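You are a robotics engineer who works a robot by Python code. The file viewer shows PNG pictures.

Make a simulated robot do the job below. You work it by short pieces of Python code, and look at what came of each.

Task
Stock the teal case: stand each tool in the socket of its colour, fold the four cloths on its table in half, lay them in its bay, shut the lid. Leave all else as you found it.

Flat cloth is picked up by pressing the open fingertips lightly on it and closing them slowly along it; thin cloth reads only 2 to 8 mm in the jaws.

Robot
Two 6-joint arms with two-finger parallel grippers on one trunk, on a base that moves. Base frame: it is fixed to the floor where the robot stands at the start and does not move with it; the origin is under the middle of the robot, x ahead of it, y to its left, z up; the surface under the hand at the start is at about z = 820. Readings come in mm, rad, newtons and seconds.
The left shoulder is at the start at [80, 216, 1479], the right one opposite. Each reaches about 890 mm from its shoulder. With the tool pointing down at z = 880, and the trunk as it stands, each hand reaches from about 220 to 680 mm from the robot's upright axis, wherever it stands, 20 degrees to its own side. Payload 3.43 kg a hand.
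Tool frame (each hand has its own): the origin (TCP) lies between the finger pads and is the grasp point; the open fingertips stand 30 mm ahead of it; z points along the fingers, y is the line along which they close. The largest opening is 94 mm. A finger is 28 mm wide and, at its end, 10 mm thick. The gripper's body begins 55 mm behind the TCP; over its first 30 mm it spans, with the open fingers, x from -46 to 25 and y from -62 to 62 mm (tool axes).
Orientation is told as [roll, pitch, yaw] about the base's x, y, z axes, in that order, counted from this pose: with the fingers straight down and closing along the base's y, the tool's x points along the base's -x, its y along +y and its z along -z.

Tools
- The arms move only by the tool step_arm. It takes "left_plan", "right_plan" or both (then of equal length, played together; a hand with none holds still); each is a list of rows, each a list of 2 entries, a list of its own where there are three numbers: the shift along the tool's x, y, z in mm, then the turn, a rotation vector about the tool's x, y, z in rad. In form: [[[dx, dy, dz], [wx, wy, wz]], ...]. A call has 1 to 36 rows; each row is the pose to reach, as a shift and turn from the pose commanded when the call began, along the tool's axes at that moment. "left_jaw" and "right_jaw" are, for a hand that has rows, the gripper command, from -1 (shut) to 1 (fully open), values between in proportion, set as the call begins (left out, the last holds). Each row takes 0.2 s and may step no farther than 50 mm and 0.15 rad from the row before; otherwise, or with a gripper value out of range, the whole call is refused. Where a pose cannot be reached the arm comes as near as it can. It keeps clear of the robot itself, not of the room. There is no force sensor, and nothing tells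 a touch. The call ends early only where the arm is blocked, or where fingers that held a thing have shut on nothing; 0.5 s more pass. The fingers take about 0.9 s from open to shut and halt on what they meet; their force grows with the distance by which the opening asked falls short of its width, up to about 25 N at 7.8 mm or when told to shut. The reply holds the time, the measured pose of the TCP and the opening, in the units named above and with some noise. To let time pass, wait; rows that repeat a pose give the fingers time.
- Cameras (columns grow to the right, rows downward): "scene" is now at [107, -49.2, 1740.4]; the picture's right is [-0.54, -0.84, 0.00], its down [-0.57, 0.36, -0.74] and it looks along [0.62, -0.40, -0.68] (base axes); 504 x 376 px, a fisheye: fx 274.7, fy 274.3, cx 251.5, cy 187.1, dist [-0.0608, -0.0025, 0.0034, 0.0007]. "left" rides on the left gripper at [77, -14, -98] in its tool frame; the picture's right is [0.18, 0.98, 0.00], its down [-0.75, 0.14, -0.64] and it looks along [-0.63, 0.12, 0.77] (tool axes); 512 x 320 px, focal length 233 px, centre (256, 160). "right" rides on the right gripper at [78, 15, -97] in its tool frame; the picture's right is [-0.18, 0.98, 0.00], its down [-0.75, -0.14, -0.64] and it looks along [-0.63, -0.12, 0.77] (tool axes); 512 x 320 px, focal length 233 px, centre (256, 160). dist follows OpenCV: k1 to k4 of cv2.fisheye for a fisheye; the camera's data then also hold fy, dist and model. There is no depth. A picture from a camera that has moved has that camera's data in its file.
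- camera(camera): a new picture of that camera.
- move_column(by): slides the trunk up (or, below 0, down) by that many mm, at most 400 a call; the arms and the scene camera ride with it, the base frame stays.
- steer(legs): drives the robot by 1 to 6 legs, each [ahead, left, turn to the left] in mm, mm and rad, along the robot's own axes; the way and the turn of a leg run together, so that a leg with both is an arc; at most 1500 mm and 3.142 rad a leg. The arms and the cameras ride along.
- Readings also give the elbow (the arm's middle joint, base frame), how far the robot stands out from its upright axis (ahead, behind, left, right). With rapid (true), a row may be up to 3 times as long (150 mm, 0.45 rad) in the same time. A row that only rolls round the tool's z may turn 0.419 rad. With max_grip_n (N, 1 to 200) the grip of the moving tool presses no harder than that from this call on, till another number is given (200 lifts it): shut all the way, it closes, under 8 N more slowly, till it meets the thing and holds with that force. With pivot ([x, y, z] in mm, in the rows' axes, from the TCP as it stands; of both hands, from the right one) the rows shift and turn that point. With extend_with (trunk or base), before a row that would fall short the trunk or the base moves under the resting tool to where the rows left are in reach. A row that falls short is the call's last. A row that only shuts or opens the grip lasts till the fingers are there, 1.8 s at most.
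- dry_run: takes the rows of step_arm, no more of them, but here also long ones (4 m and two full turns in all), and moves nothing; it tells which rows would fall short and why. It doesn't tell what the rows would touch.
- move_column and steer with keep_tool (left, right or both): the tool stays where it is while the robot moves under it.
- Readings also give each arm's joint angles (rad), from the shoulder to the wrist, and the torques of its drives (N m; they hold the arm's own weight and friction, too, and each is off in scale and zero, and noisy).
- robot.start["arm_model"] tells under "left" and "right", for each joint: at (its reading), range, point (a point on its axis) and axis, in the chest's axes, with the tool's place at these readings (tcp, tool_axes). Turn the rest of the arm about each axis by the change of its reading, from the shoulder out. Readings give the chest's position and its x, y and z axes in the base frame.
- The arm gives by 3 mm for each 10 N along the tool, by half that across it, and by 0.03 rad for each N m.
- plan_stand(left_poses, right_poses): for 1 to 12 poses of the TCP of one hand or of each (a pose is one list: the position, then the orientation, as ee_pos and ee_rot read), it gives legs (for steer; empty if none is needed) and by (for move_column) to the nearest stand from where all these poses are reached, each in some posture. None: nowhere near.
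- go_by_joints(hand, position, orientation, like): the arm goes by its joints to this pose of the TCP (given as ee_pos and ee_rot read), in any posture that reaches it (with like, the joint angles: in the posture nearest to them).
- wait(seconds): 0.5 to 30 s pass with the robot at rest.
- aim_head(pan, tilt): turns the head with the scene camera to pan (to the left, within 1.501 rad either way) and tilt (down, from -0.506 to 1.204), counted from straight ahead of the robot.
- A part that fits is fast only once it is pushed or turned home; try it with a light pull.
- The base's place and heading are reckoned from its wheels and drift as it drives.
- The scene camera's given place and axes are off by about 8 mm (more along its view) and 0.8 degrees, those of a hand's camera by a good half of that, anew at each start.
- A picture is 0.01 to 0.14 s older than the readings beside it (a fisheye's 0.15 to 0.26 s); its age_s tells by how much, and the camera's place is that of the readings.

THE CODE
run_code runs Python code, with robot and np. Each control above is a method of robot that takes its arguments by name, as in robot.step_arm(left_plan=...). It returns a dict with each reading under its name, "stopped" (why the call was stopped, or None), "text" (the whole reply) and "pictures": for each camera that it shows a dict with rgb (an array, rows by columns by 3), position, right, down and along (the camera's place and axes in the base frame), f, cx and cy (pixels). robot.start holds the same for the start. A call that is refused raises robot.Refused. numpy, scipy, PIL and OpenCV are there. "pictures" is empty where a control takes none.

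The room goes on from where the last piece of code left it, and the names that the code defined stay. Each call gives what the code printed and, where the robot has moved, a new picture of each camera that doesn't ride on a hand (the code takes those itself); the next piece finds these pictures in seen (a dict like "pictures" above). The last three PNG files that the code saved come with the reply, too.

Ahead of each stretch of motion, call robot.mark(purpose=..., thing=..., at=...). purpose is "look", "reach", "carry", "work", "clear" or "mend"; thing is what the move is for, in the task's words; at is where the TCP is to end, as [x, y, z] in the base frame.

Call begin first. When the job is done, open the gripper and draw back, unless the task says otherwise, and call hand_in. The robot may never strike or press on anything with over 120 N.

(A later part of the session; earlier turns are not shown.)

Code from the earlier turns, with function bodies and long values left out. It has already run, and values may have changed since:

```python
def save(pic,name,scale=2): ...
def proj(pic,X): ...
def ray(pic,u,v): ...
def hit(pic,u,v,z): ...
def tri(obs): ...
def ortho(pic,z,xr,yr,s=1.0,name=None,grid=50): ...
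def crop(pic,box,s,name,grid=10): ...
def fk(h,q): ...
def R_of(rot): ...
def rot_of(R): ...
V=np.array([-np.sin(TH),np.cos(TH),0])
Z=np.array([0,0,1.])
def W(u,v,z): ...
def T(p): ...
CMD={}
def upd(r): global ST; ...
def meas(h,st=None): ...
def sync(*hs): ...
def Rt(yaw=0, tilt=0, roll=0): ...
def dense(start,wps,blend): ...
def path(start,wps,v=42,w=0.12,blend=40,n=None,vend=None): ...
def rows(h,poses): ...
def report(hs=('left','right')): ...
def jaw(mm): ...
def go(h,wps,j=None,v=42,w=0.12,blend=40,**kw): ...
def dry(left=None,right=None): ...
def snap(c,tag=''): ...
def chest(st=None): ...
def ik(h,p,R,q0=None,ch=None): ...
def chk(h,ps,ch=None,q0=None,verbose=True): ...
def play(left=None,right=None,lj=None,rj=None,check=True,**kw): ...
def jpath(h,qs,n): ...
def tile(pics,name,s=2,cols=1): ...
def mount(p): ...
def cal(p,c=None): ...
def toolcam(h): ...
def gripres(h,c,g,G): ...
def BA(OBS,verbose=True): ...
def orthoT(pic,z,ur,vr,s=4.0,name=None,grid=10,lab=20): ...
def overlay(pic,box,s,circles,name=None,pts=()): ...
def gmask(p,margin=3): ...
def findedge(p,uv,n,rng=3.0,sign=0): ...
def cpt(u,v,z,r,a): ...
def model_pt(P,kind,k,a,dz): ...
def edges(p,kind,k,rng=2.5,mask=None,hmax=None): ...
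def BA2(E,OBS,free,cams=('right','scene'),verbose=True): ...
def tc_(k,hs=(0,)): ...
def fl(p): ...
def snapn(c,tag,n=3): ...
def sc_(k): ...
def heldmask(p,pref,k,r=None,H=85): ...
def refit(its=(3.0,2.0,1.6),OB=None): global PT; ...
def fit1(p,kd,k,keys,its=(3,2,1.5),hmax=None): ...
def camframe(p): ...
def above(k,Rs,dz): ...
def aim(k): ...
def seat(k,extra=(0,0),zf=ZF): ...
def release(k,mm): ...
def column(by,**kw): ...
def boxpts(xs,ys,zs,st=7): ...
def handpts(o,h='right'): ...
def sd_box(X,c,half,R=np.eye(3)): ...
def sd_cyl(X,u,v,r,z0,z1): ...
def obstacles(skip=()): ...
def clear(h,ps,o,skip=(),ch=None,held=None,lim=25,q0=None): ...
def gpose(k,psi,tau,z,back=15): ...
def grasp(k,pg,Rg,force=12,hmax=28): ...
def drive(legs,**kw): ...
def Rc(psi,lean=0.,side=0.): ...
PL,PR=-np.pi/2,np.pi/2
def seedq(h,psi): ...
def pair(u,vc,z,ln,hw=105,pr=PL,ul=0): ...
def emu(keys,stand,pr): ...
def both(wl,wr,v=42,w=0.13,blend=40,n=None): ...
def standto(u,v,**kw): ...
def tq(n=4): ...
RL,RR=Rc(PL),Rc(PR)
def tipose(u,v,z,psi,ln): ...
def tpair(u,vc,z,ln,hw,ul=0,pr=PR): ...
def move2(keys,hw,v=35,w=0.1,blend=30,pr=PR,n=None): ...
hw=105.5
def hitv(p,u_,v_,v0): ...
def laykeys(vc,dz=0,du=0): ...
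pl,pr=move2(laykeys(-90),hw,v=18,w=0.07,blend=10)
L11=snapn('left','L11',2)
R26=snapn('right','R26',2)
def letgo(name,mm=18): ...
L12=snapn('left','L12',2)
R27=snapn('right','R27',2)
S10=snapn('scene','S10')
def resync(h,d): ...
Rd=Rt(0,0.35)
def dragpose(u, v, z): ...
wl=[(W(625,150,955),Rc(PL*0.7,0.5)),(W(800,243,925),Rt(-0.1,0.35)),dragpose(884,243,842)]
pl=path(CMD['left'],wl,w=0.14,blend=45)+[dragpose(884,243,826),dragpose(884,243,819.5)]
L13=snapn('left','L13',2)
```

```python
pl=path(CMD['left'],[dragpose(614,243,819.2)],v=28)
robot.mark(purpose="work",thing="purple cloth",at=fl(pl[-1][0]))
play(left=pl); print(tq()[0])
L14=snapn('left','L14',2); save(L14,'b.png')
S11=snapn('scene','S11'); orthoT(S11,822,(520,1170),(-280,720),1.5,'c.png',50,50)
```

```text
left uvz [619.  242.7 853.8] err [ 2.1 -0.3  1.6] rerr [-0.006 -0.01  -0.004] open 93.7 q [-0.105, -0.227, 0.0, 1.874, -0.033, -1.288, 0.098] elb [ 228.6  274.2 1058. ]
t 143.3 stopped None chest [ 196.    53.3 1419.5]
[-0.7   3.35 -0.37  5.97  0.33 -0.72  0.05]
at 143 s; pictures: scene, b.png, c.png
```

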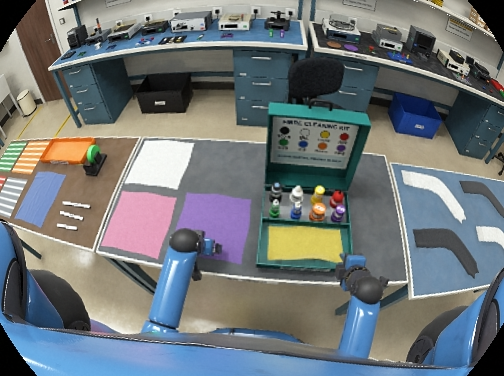

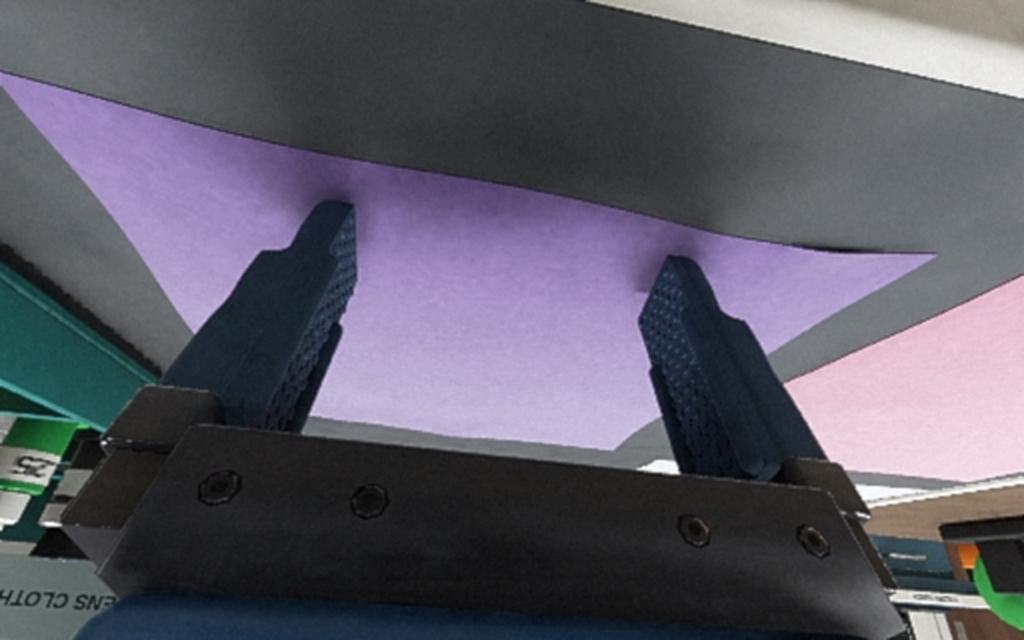

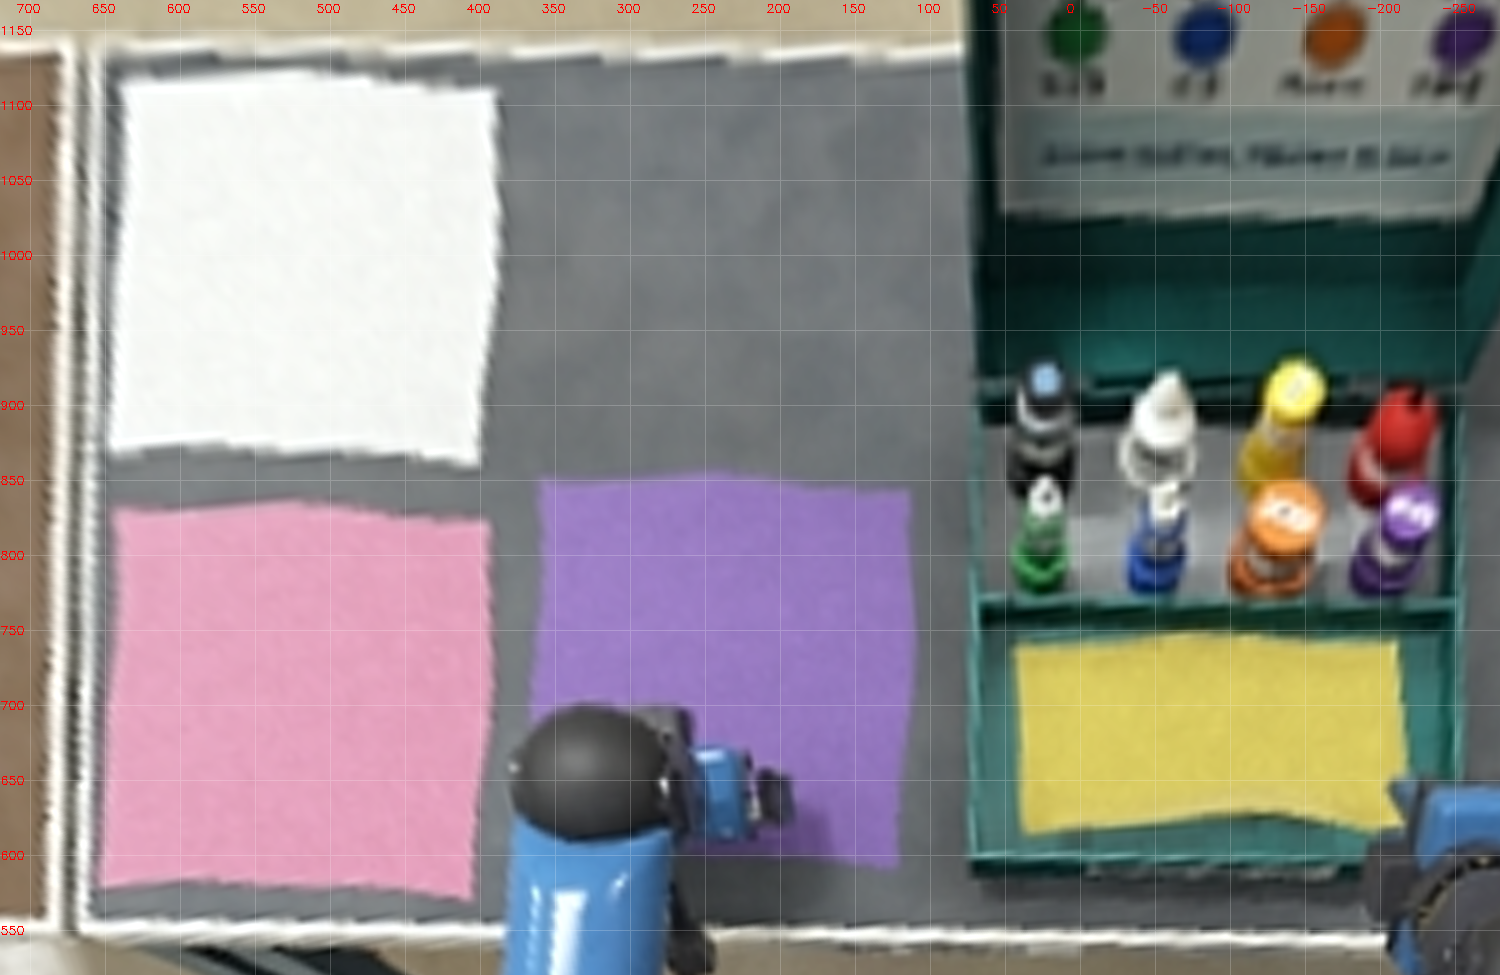

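```python
gl,gr=W(723,339,851),W(718.5,128,851)
pl,pr=both([(CMD['left'][0]+W(5,0,35),Rt(-0.1,0.32)),(gl+Z*62,RL)],[(W(640,-40,950),Rc(PR,0.45)),(W(700,110,940),Rc(PR,0.1)),(gr+Z*62,RR)],w=0.14,blend=35)
clear('right',pr,46); print(len(pl))
robot.mark(purpose="reach",thing="purple cloth",at=fl(pl[-1][0]))
play(pl,pr,lj=46,rj=46)
L15=snapn('left','L15',2); R28=snapn('right','R28',2)
tile([orthoT(p,822,(540,900),(60,420),2.2,None,10,50) for p in (L15,R28)],'a.png',1,2)
```

```text
ikerr 0.0 q [-0.58 -0.49  1.17 -0.18 -1.75 -1.67] [ 0.1   0.5   2.19  0.07 -1.03 -0.99] {}
13
left uvz [723.8 339.  912.3] err [ 0.8  0.  -0.7] rerr [-0.004 -0.    -0.001] open 45.6 q [0.145, 0.283, 0.0, 1.517, 0.003, -1.798, -1.726] elb [ 409.3  290.4 1082. ]
right uvz [719.2 128.3 912.8] err [ 0.7  0.3 -0.2] rerr [-0.002  0.001  0.001] open 46.2 q [-0.572, 0.506, 0.0, 1.173, 0.0, -1.681, -0.99] elb [ 451.9  -47.  1121. ]
t 146.3 stopped None chest [ 196.6   53.6 1419.5]
at 146 s; pictures: scene, a.png
```

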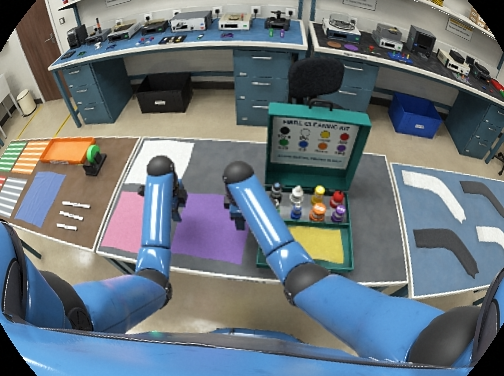

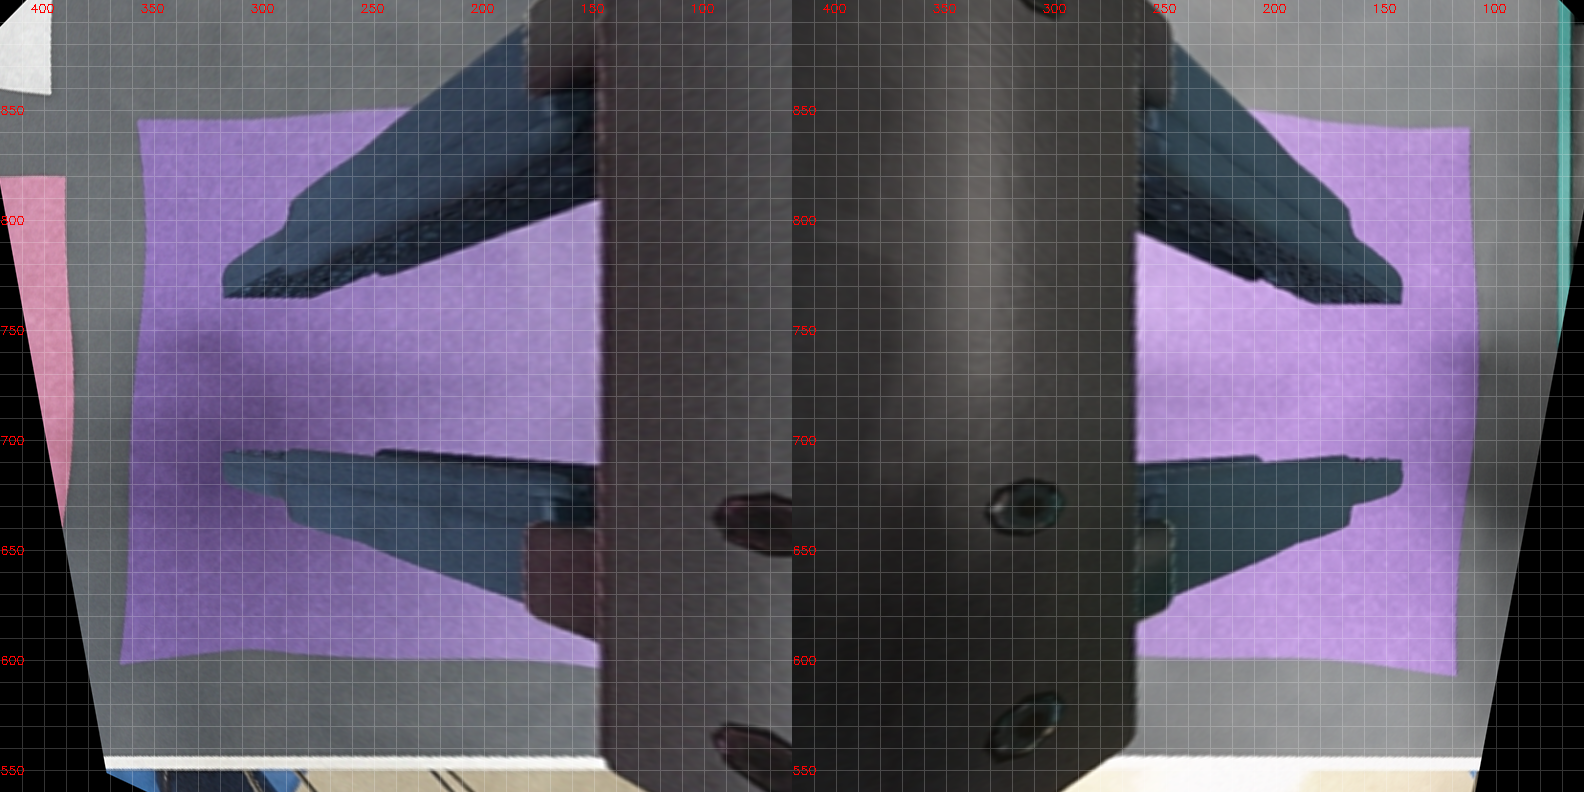

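```python
def pinch(name,gl,gr):
    robot.mark(purpose="reach",thing=name,at=fl(gl))
    pl=path(CMD['left'],[(gl+Z*12,RL)],n=2)+[(gl+Z*3,RL),(gl,RL)]
    pr=path(CMD['right'],[(gr+Z*12,RR)],n=2)+[(gr+Z*3,RR),(gr,RR)]
    play(pl,pr); print(tq())
    ez=[meas(h)[0][2]-CMD[h][0][2] for h in ('left','right')]
    if min(ez)<0.6 or max(ez)>4: raise RuntimeError('contact %s'%ez)
    robot.mark(purpose="work",thing=name,at=fl(gl))
    play([CMD['left']],[CMD['right']],lj=0,rj=0,max_grip_n=7.5)
    a=snapn('left','pl',2); b=snapn('right','pr',2); tile([a,b],'b.png',1.5,2)
pinch('purple cloth',W(723,338.5,849.4),W(718.3,129,849.4))
```

```text
left uvz [723.2 338.7 851. ] err [0.2 0.2 1.6] rerr [-0.001 -0.004  0.001] open 45.4 q [0.145, 0.281, 0.0, 1.325, 0.002, -1.602, -1.724] elb [ 408.4  290.  1082. ]
right uvz [718.2 128.8 851.1] err [-0.1 -0.2  1.7] rerr [-0.001 -0.002  0.001] open 46.2 q [-0.574, 0.532, 0.0, 0.93, 0.0, -1.463, -0.988] elb [ 458.7  -42.4 1127. ]
t 147.3 stopped None chest [ 194.8   53.1 1419.7]
(array([-1.54, 12.57, -0.39,  6.68,  0.33, -0.56,  0.01]), array([-0.2 , 17.88,  0.16,  6.15,  0.16,  0.44,  0.03]))
left uvz [723.9 338.1 851.2] err [ 0.9 -0.4  1.8] rerr [-0.005  0.002  0.001] open 2.4 q [0.145, 0.284, 0.0, 1.319, 0.005, -1.606, -1.723] elb [ 410.3  290.7 1082. ]
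right uvz [718.6 129.4 851. ] err [0.3 0.4 1.6] rerr [0.001 0.004 0.002] open 2.2 q [-0.574, 0.539, 0.0, 0.92, 0.002, -1.463, -0.991] elb [ 460.6  -41.7 1128. ]
t 151.3 stopped None chest [ 194.8   52.9 1419.6]
at 151 s; pictures: scene, b.png
```

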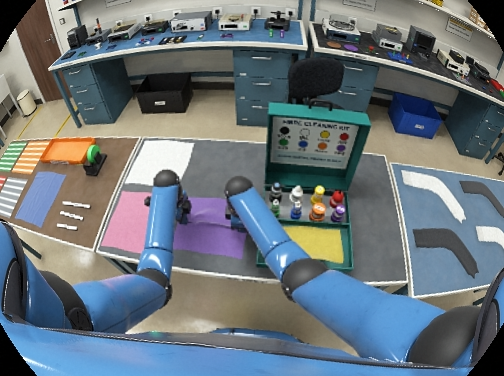

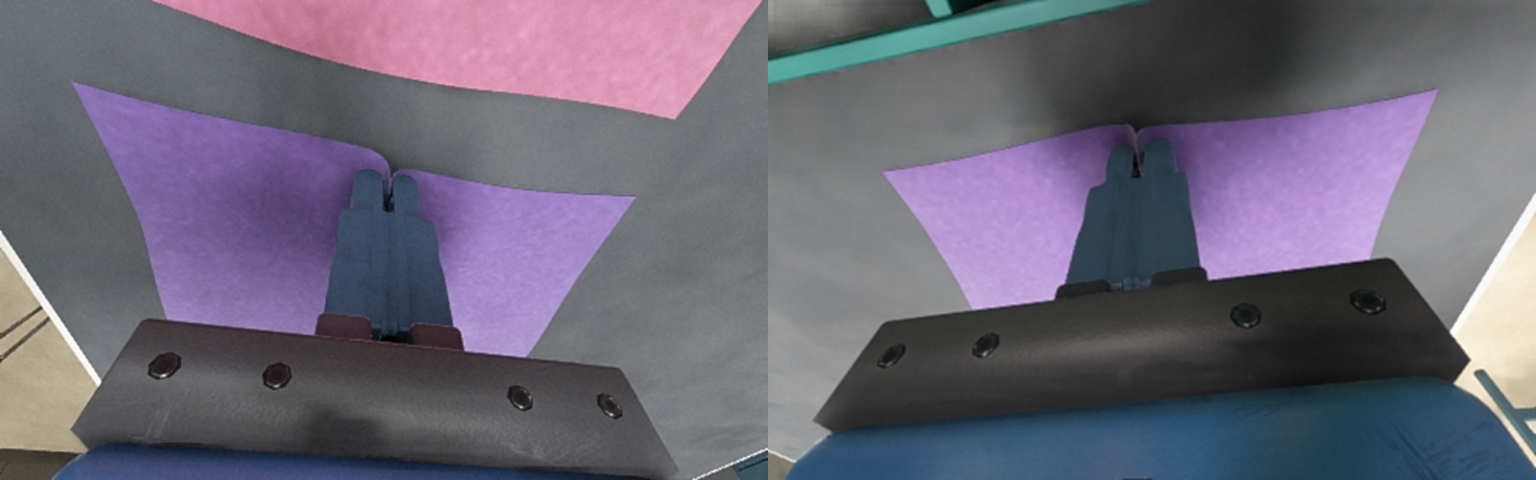

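```python
hw=104.8
pl,pr=move2([(720.6,233.8,900,0.0,2.3),(716,225,990,0.22,0),(712,140,992,0.25),(722,-88.5,985,0.28)],hw,v=34,blend=35)
print(len(pl))
robot.mark(purpose="carry",thing="purple cloth",at=fl(pl[-1][0]))
play(pl,pr,max_grip_n=15)
L16=snapn('left','L16',2); R29=snapn('right','R29',2); tile([L16,R29],'b.png')
tile([orthoT(p,836,(540,900),(-280,100),2.1,None,10,50) for p in (L16,R29)],'a.png',1,2)
```

```text
15
left uvz [ 713.6   16.3 1013.2] err [-0.1  0.  -0.6] rerr [-0.002  0.002 -0.001] open 2.2 q [-0.593, 0.358, 0.0, 1.705, -0.155, -1.824, -1.044] elb [ 408.8  180.2 1093. ]
right uvz [ 714.6 -193.2 1014.4] err [0.8 0.1 0.6] rerr [-0.004  0.    -0.001] open 2.2 q [0.091, 0.162, 0.0, 1.991, 0.019, -1.873, -1.644] elb [ 372.7 -169.4 1068. ]
t 154.8 stopped None chest [ 196.5   53.4 1419.5]
at 155 s; pictures: scene, b.png, a.png
```

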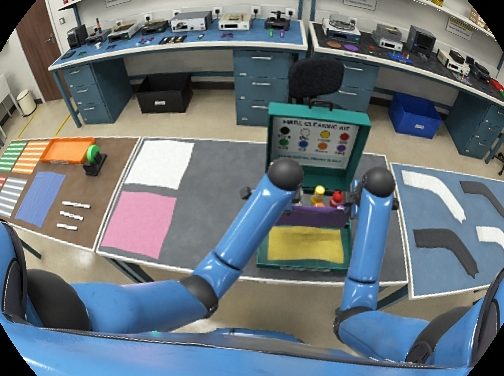

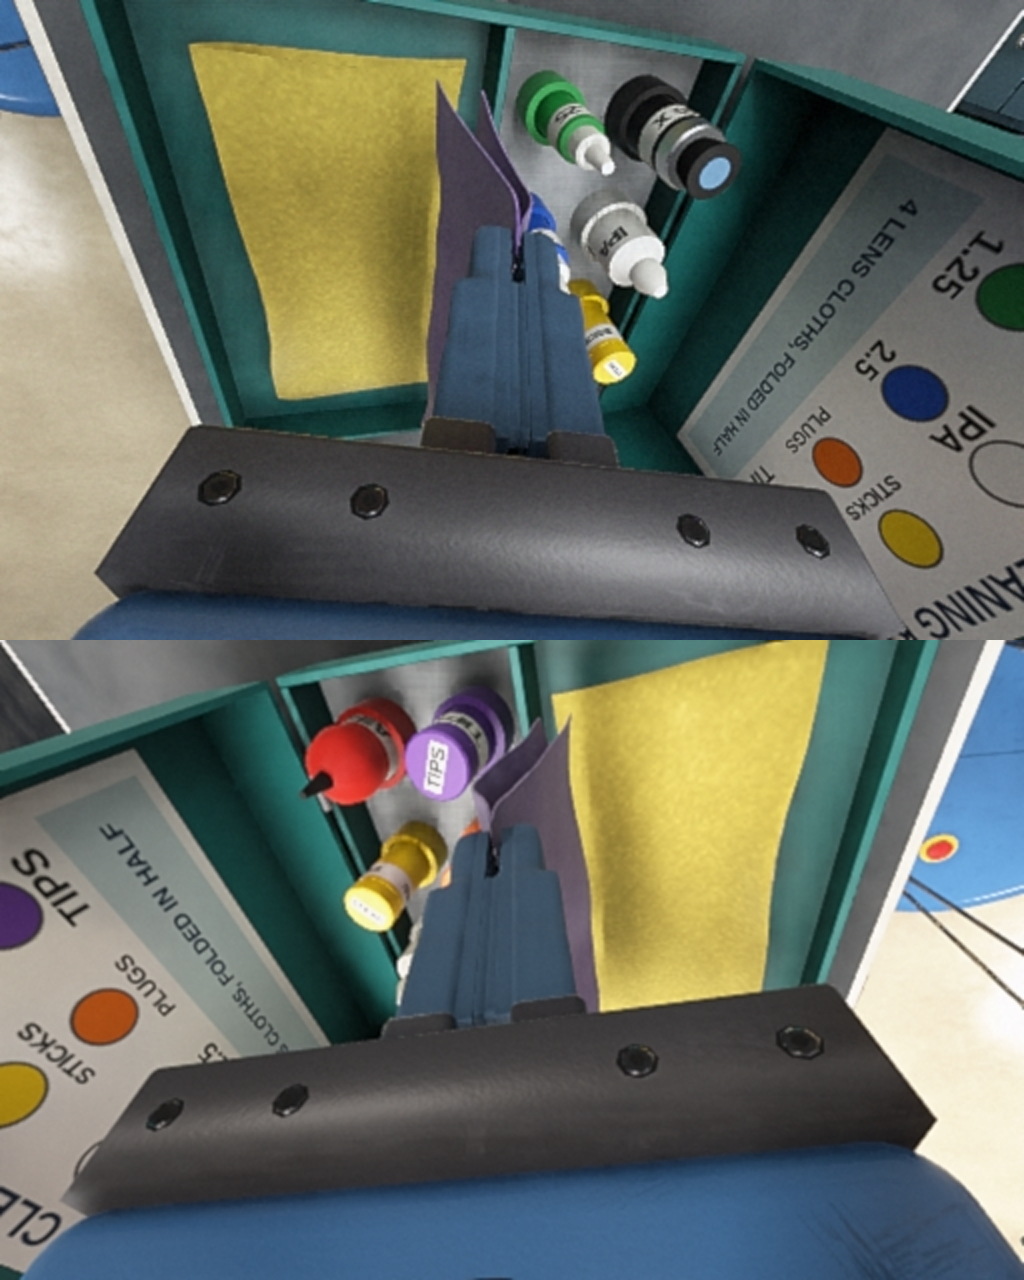

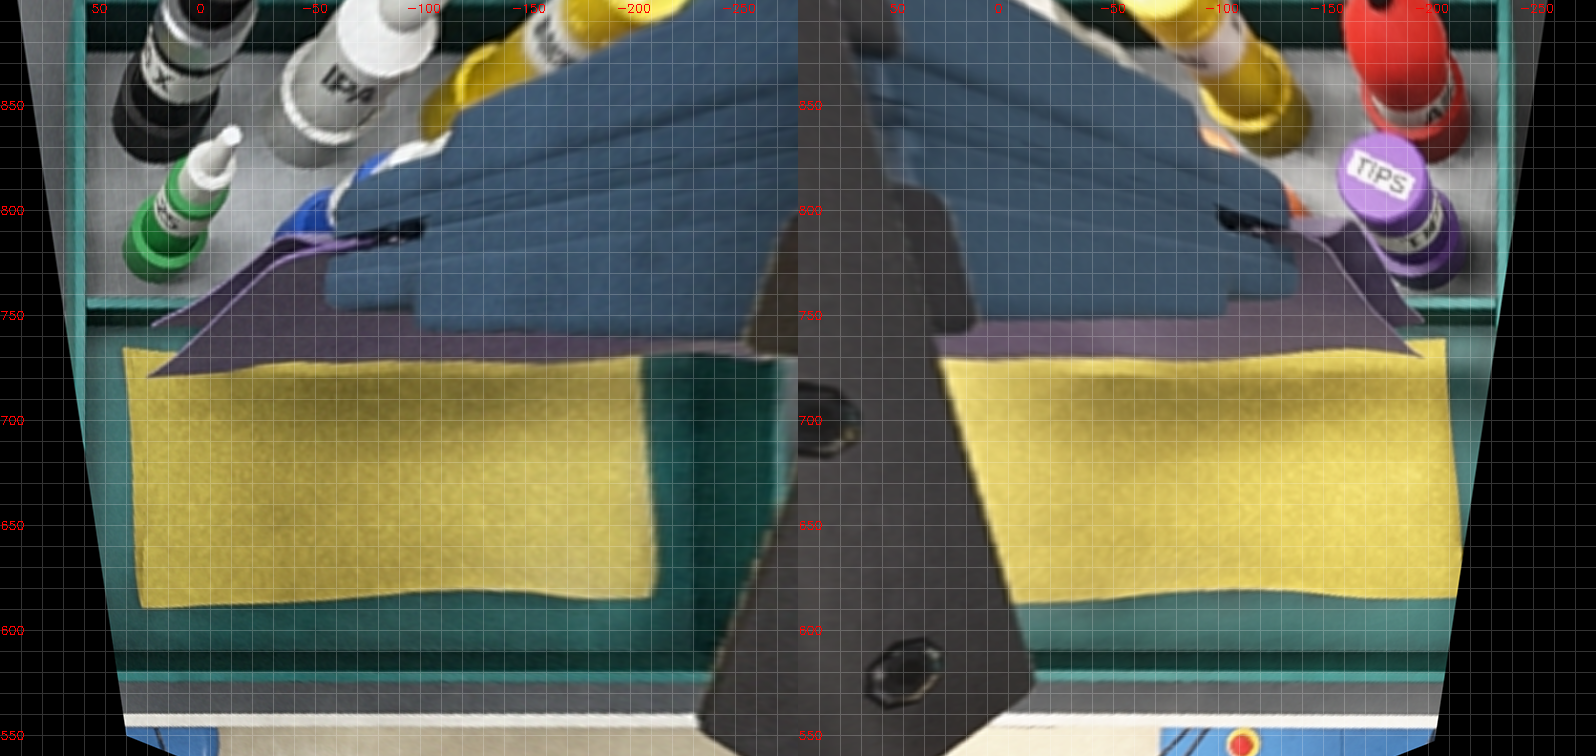

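```python
def lay(name,vc,dz,uend=635,zend=860):
    keys=[(738,vc,950+dz,0.3),(735,vc,930+dz,0.32),(712,vc,910+dz,0.4),(677,vc,884+dz,0.55),(uend,vc,zend,0.7)]
    pl,pr=move2(keys,hw,v=18,w=0.07,blend=10)
    robot.mark(purpose="carry",thing=name,at=fl(pl[-1][0]))
    play(pl,pr)
    a=snapn('left','ll',2); b=snapn('right','lr',2); tile([a,b],'b.png')
    crop(snap('scene','s'),(220,160,400,300),6,'a.png',0)
lay('purple cloth',-88,3)
```

```text
left uvz [615.6  16.6 882.5] err [-0.1 -0.2 -0.4] rerr [0.001 0.004 0.001] open 2.2 q [-0.888, -0.075, 0.0, 1.714, -0.557, -1.206, -0.604] elb [ 280.   262.4 1056. ]
right uvz [ 616.2 -192.9  883.9] err [ 0.5 -0.1  1. ] rerr [-0.008 -0.    -0.001] open 2.2 q [0.155, -0.41, 0.0, 1.997, 0.117, -0.89, -1.761] elb [ 168.4 -145.3 1073. ]
t 157.9 stopped None chest [ 196.4   53.4 1419.5]
at 158 s; pictures: scene, b.png, a.png
```

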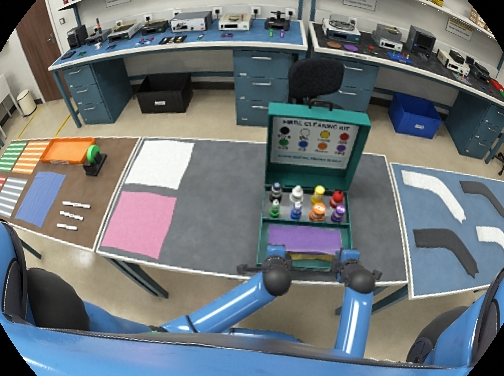

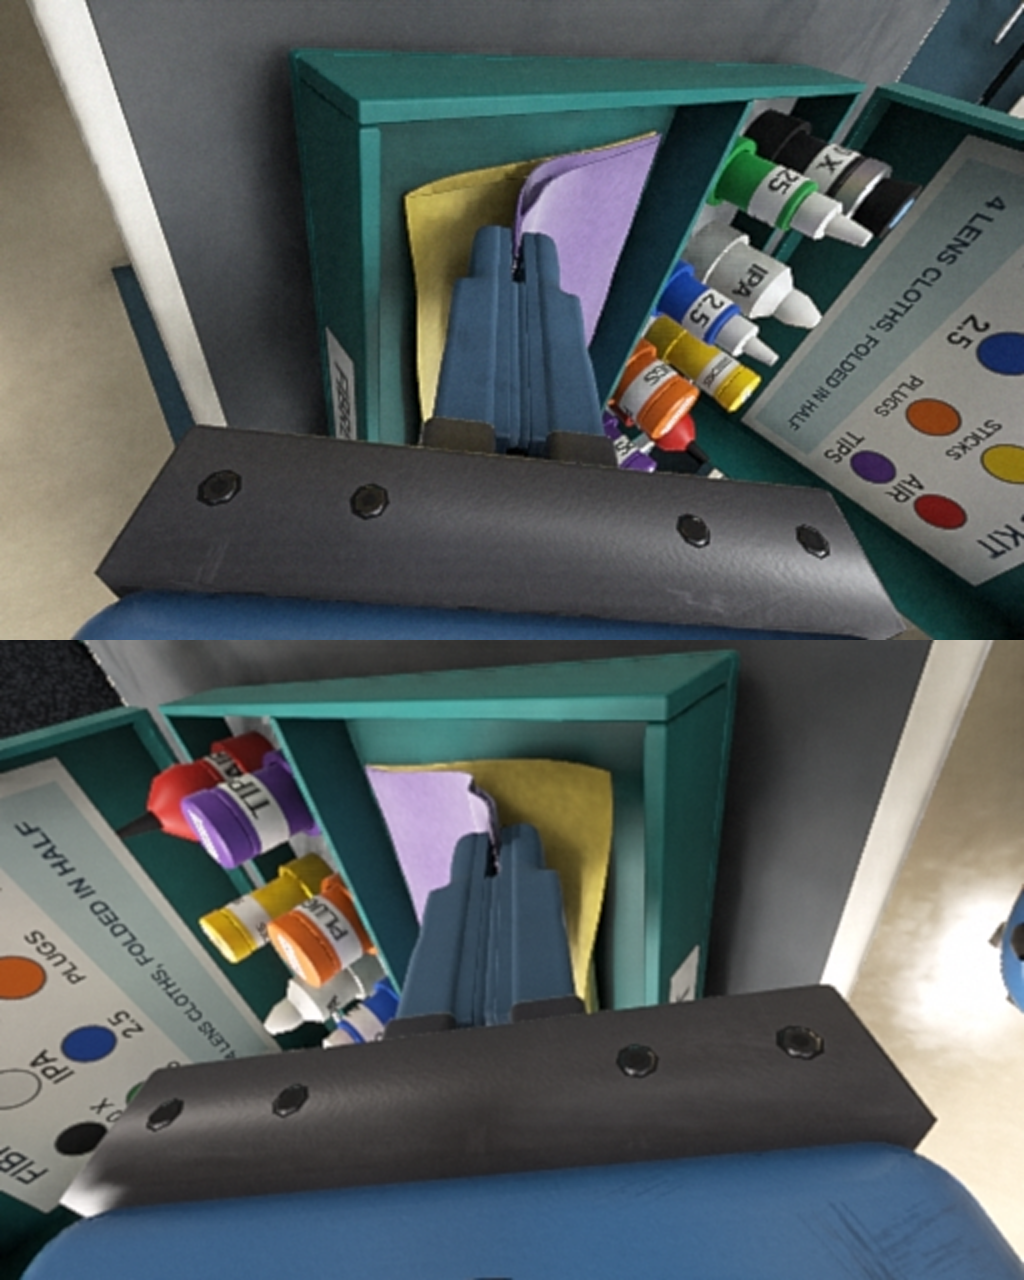

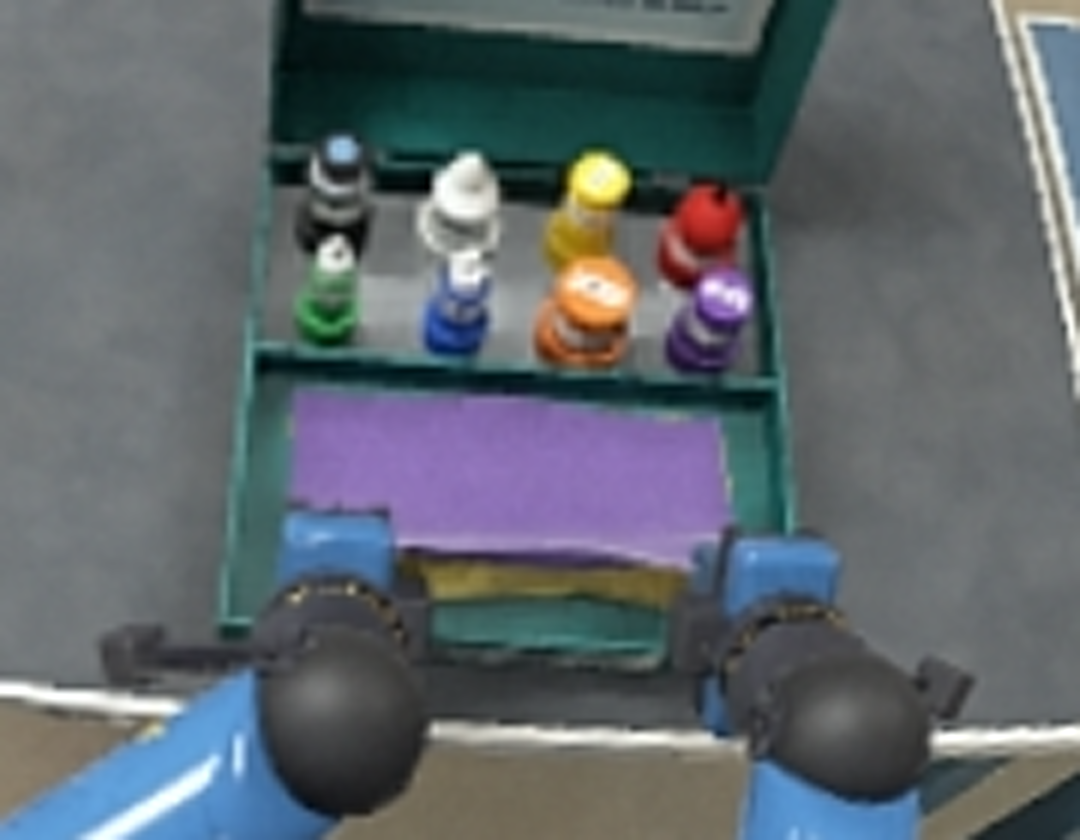

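```python
letgo('purple cloth')
S12=snapn('scene','S12',2); crop(S12,(220,160,400,300),6,'c.png',0)
SH=245
gl,gr=W(702,624,851),W(697.5,411,851)
pl,pr=both([(W(630,150,950),Rc(PL,0.45)),(gl+Z*75-V*SH,RL)],[(W(630,-60,950),Rc(PR,0.45)),(gr+Z*75-V*SH,RR)],w=0.12,blend=50)
clear('right',pr,46); clear('left',pl,46); print(len(pl))
robot.mark(purpose="reach",thing="pink cloth",at=fl(gl+Z*75))
play(pl,pr,lj=46,rj=46)
standto(195,55+SH)
L17=snapn('left','L17',2); R30=snapn('right','R30',2)
tile([orthoT(p,822,(540,900),(340,700),2.2,None,10,50) for p in (L17,R30)],'a.png',1,2)
```

```text
every row is in reach
left uvz [579.5  17.2 924.9] err [-0.7  0.4 -0.1] rerr [-0.001 -0.003  0.001] open 18.1 q [-0.981, -0.136, 0.0, 1.904, -0.578, -1.361, -0.595] elb [ 267.  280. 1056.]
right uvz [ 580.3 -192.7  925.6] err [0.1 0.1 0.6] rerr [-0.006 -0.001 -0.001] open 18.1 q [0.185, -0.517, 0.0, 2.19, 0.133, -0.983, -1.784] elb [ 133.9 -135.8 1086. ]
t 160.3 stopped None chest [ 195.9   53.6 1419.5]
ikerr 0.0 q [-0.65 -0.48  1.19 -0.16 -1.74 -1.65] [ 0.08  0.52  2.2   0.05 -1.05 -0.91] {}
ikerr 0.0 q [-0.9  -0.17  1.6  -0.51 -1.85 -1.82] [ 0.24  0.25  2.08  0.01 -1.37 -0.68] {}
11
left uvz [702.  379.7 925.2] err [-0.   0.7 -0.8] rerr [-0.005  0.002 -0.001] open 46.2 q [0.244, 0.251, 0.0, 1.6, 0.003, -1.854, -1.824] elb [ 396.6  301.6 1078. ]
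right uvz [698.  166.3 926.1] err [0.5 0.3 0.1] rerr [-0.005  0.002  0.001] open 46.2 q [-0.656, 0.524, 0.0, 1.185, -0.003, -1.712, -0.908] elb [ 446.6  -29.8 1124. ]
t 162.9 stopped None chest [ 196.8   53.6 1419.5]
left uvz [702.2 622.2 924.7] err [0. 0. 0.] rerr [0. 0. 0.] open 46.2 q [0.243, 0.251, 0.0, 1.599, 0.003, -1.852, -1.822] elb [ 396.3  542.7 1078. ]
right uvz [697.6 408.9 925.7] err [0. 0. 0.] rerr [0. 0. 0.] open 46.2 q [-0.654, 0.522, 0.0, 1.189, -0.003, -1.712, -0.908] elb [ 445.4  210.9 1124. ]
t 165.4 stopped None chest [ 196.7  296.5 1419.5]
base [197.8 297.    0. ] 0.010000000000000009 [560.0, 350.0, 430.0, 360.0]
at 165 s; pictures: scene, c.png, a.png
```

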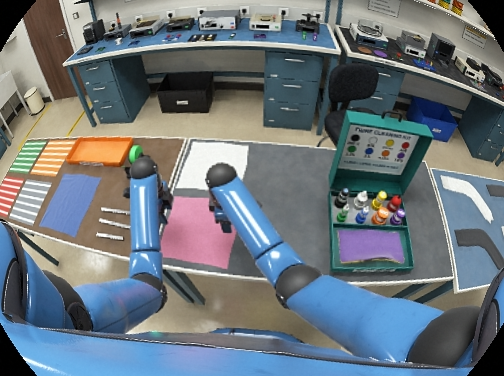

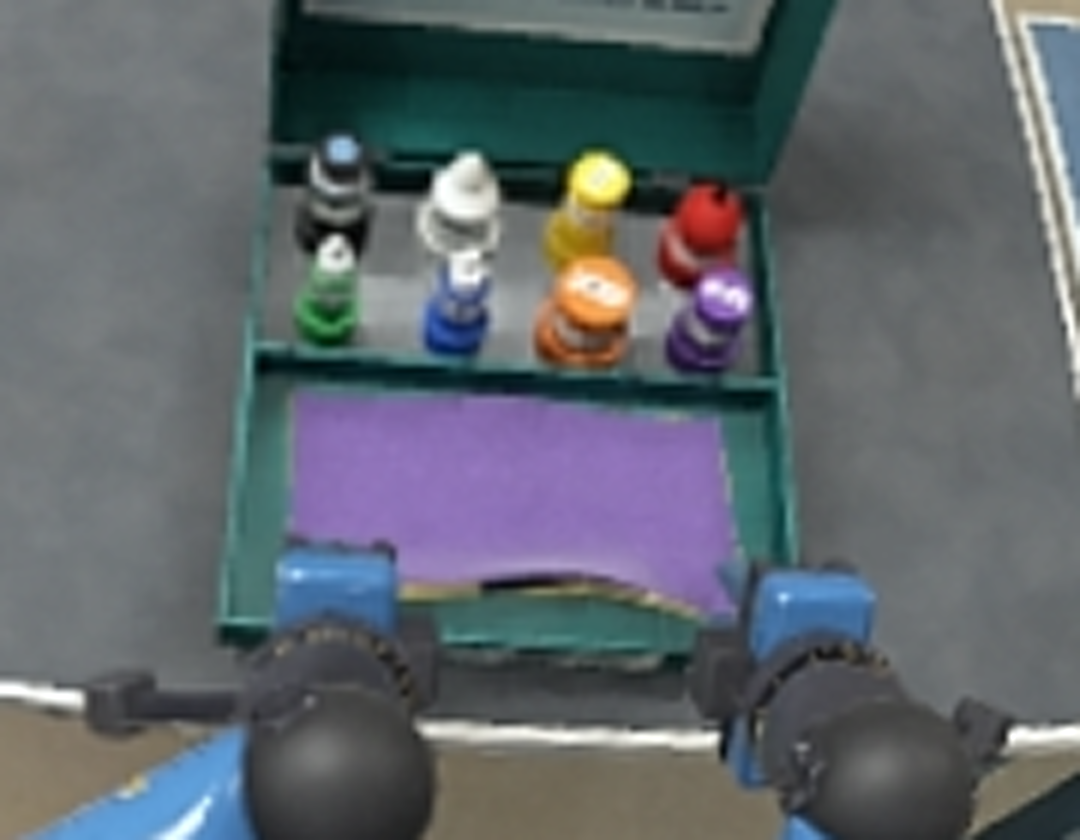

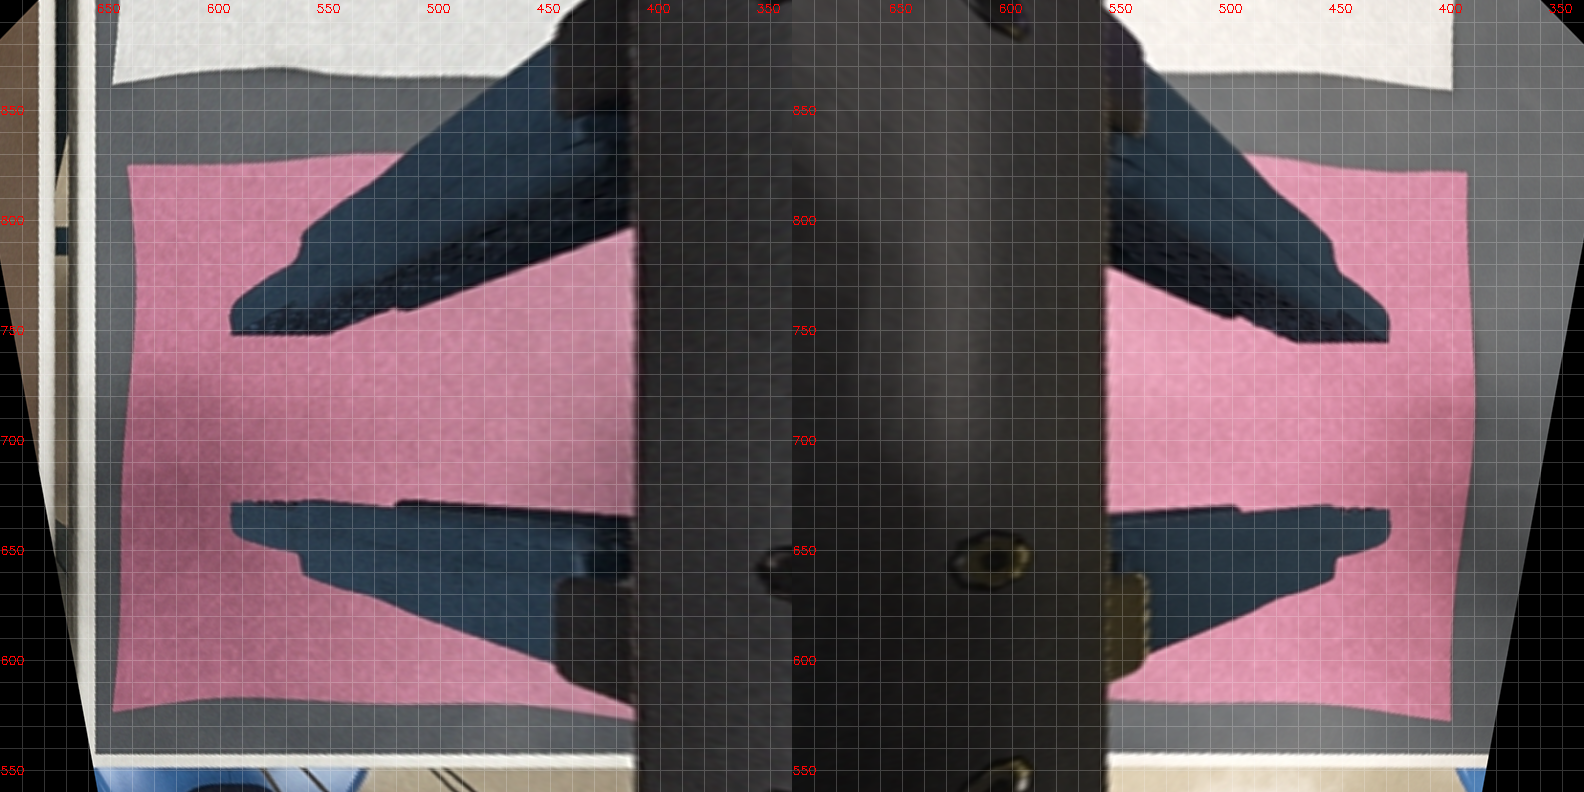

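```python
pinch('pink cloth',W(702.3,620.5,849.4),W(698,410.5,849.4))
crop(snapn('scene','s',3),(310,190,430,290),9,'c.png',0)
```

```text
left uvz [702.5 619.5 851. ] err [ 0.2 -1.   1.6] rerr [-0.003 -0.001  0.001] open 46.2 q [0.239, 0.243, 0.0, 1.381, 0.002, -1.621, -1.819] elb [ 393.5  541.7 1077. ]
right uvz [698.4 409.2 851.1] err [ 0.4 -1.3  1.7] rerr [-0.004 -0.001  0.002] open 46.2 q [-0.656, 0.559, 0.0, 0.888, -0.003, -1.447, -0.906] elb [ 454.3  218.5 1132. ]
t 166.6 stopped None chest [ 196.1  294.5 1419.7]
(array([-0.8 , 14.03, -0.22,  6.2 , -0.09,  0.1 , -0.02]), array([-0.87, 16.45,  0.14,  6.37,  0.33, -0.11,  0.01]))
left uvz [701.8 619.4 850.9] err [-0.5 -1.1  1.5] rerr [ 0.001 -0.003 -0.001] open 0.0 q [0.237, 0.237, 0.0, 1.386, -0.002, -1.621, -1.819] elb [ 391.6  541.  1076. ]
right uvz [698.2 409.6 851.2] err [ 0.2 -0.9  1.8] rerr [ 0.002 -0.01   0.001] open 2.4 q [-0.656, 0.55, 0.0, 0.904, -0.002, -1.445, -0.906] elb [ 451.8  216.5 1130. ]
t 171.8 stopped None chest [ 196.2  294.5 1419.5]
at 172 s; pictures: scene, b.png, c.png
```

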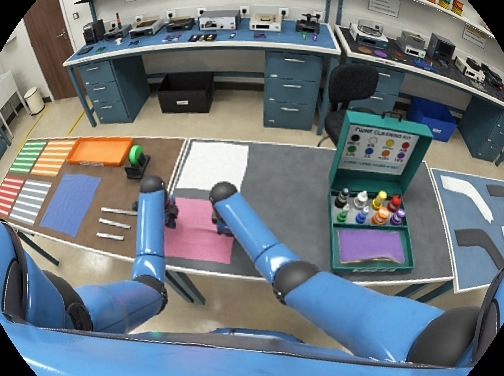

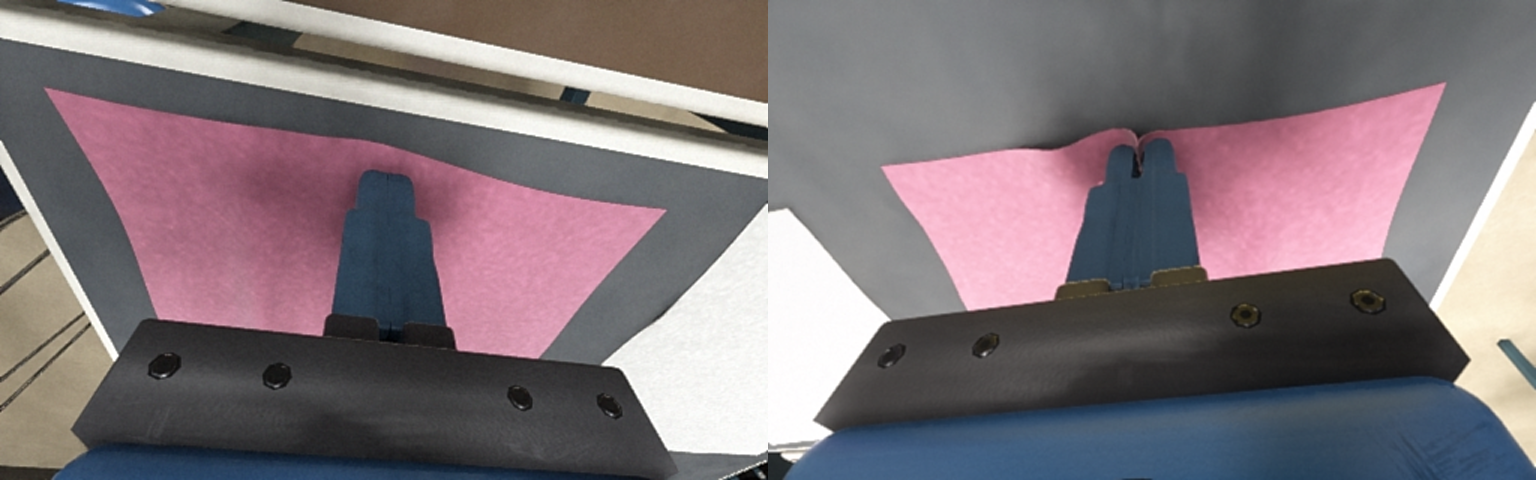

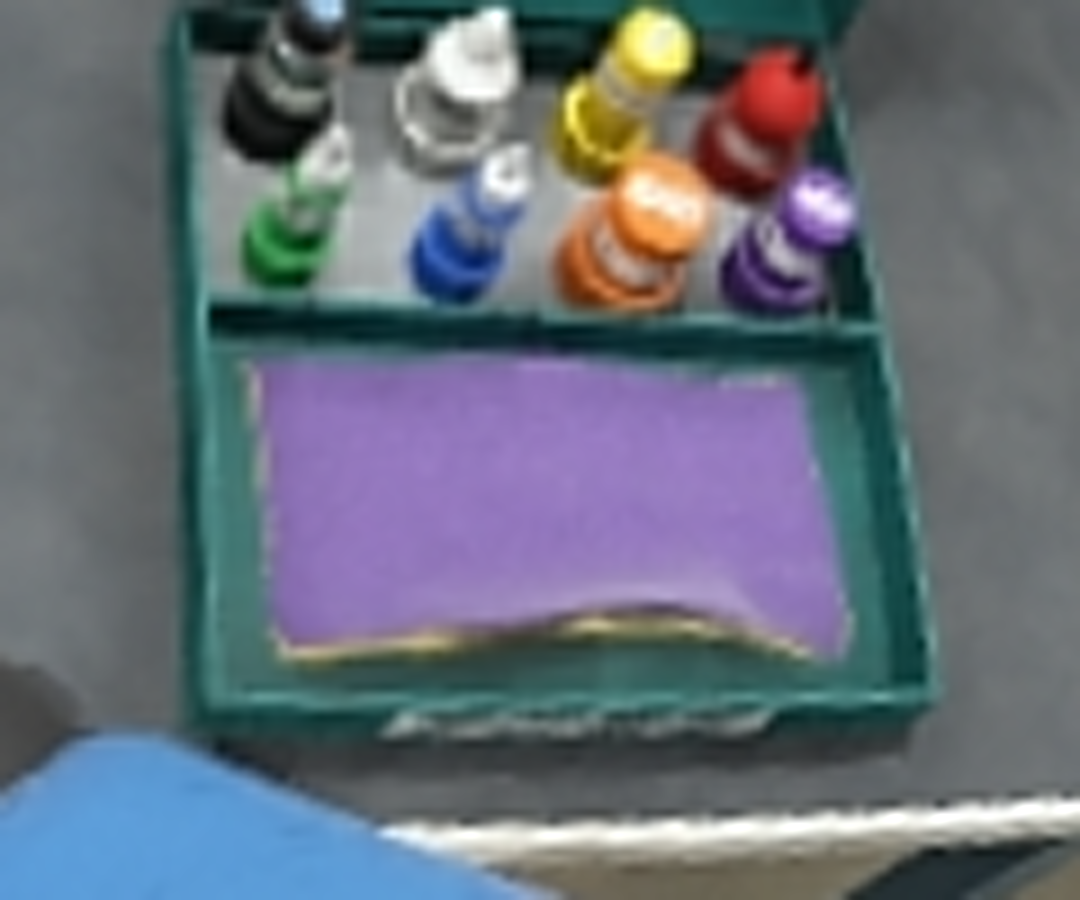

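```python
p0=CMD['left'][0]
robot.mark(purpose="mend",thing="pink cloth",at=fl(p0+Z*22))
play(left=[(p0+Z*10,RL),(p0+Z*18,RL),(p0+Z*22,RL)],lj=46)
L18=snapn('left','L18',2); orthoT(L18,822,(540,900),(440,700),3,'a.png',10,50); save(L18,'b.png')
```

```text
left uvz [702.  619.3 871.7] err [-0.3 -1.2  0.3] rerr [ 0.001 -0.005  0.001] open 45.6 q [0.237, 0.236, 0.0, 1.454, -0.002, -1.686, -1.817] elb [ 391.6  541.  1076. ]
t 172.8 stopped None chest [ 196.6  294.7 1419.5]
at 173 s; pictures: scene, a.png, b.png
```

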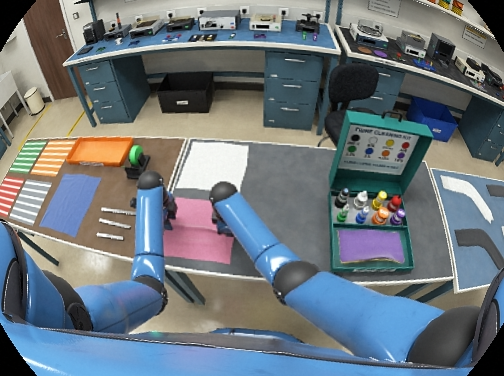

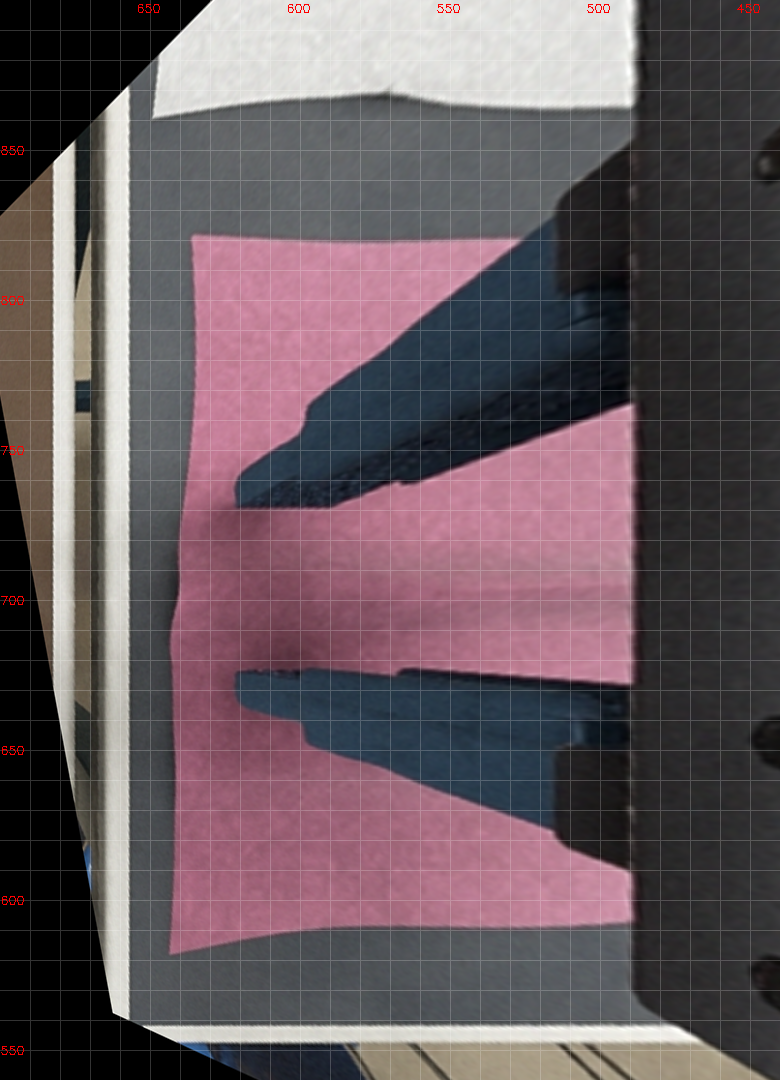

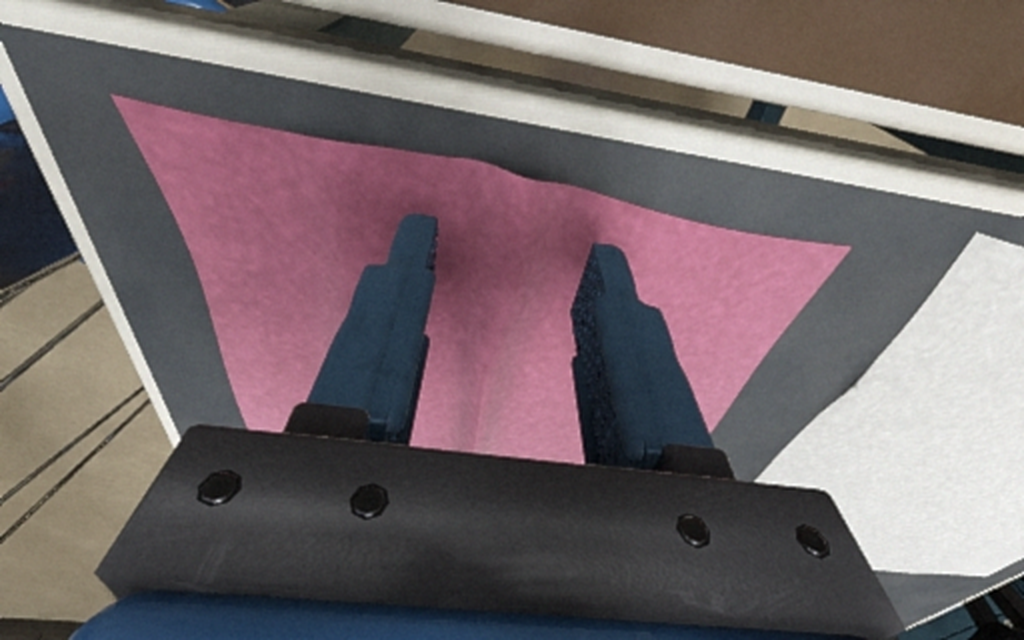

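```python
g=W(703.3,619.5,848.6)
robot.mark(purpose="mend",thing="pink cloth",at=fl(g))
play(left=[(g+Z*12,RL),(g+Z*4,RL),(g,RL)]); print(tq()[0])
play(left=[CMD['left']],lj=0,max_grip_n=7.5)
a=snapn('left','pl',2); b=snapn('right','pr',2); tile([a,b],'b.png',1.5,2); report()
```

```text
left uvz [703.2 618.2 850.9] err [-0.1 -1.3  2.3] rerr [ 0.002 -0.003  0.001] open 45.9 q [0.234, 0.241, 0.0, 1.381, -0.002, -1.62, -1.813] elb [ 392.9  540.4 1077. ]
t 173.5 stopped None chest [ 196.2  294.5 1419.6]
[-1.75 13.91  0.21  6.59  0.03  0.31 -0.09]
left uvz [703.8 618.3 850.9] err [ 0.5 -1.2  2.3] rerr [-0.002 -0.005 -0.001] open 2.2 q [0.236, 0.243, 0.0, 1.377, 0.002, -1.616, -1.817] elb [ 393.9  540.7 1077. ]
t 177.5 stopped None chest [ 195.9  294.3 1419.5]
left uvz [703.8 618.3 850.9] err [ 0.5 -1.2  2.3] rerr [-0.002 -0.005 -0.001] open 2.2 q [0.236, 0.243, 0.0, 1.377, 0.002, -1.616, -1.817] elb [ 393.9  540.7 1077. ]
right uvz [697.9 409.5 851.2] err [-0.1 -1.   1.8] rerr [ 0.002 -0.008  0.001] open 2.4 q [-0.656, 0.55, 0.0, 0.904, -0.002, -1.445, -0.906] elb [ 451.8  216.5 1130. ]
t 177.5 stopped None chest [ 195.9  294.3 1419.5]
at 178 s; pictures: scene, b.png
```

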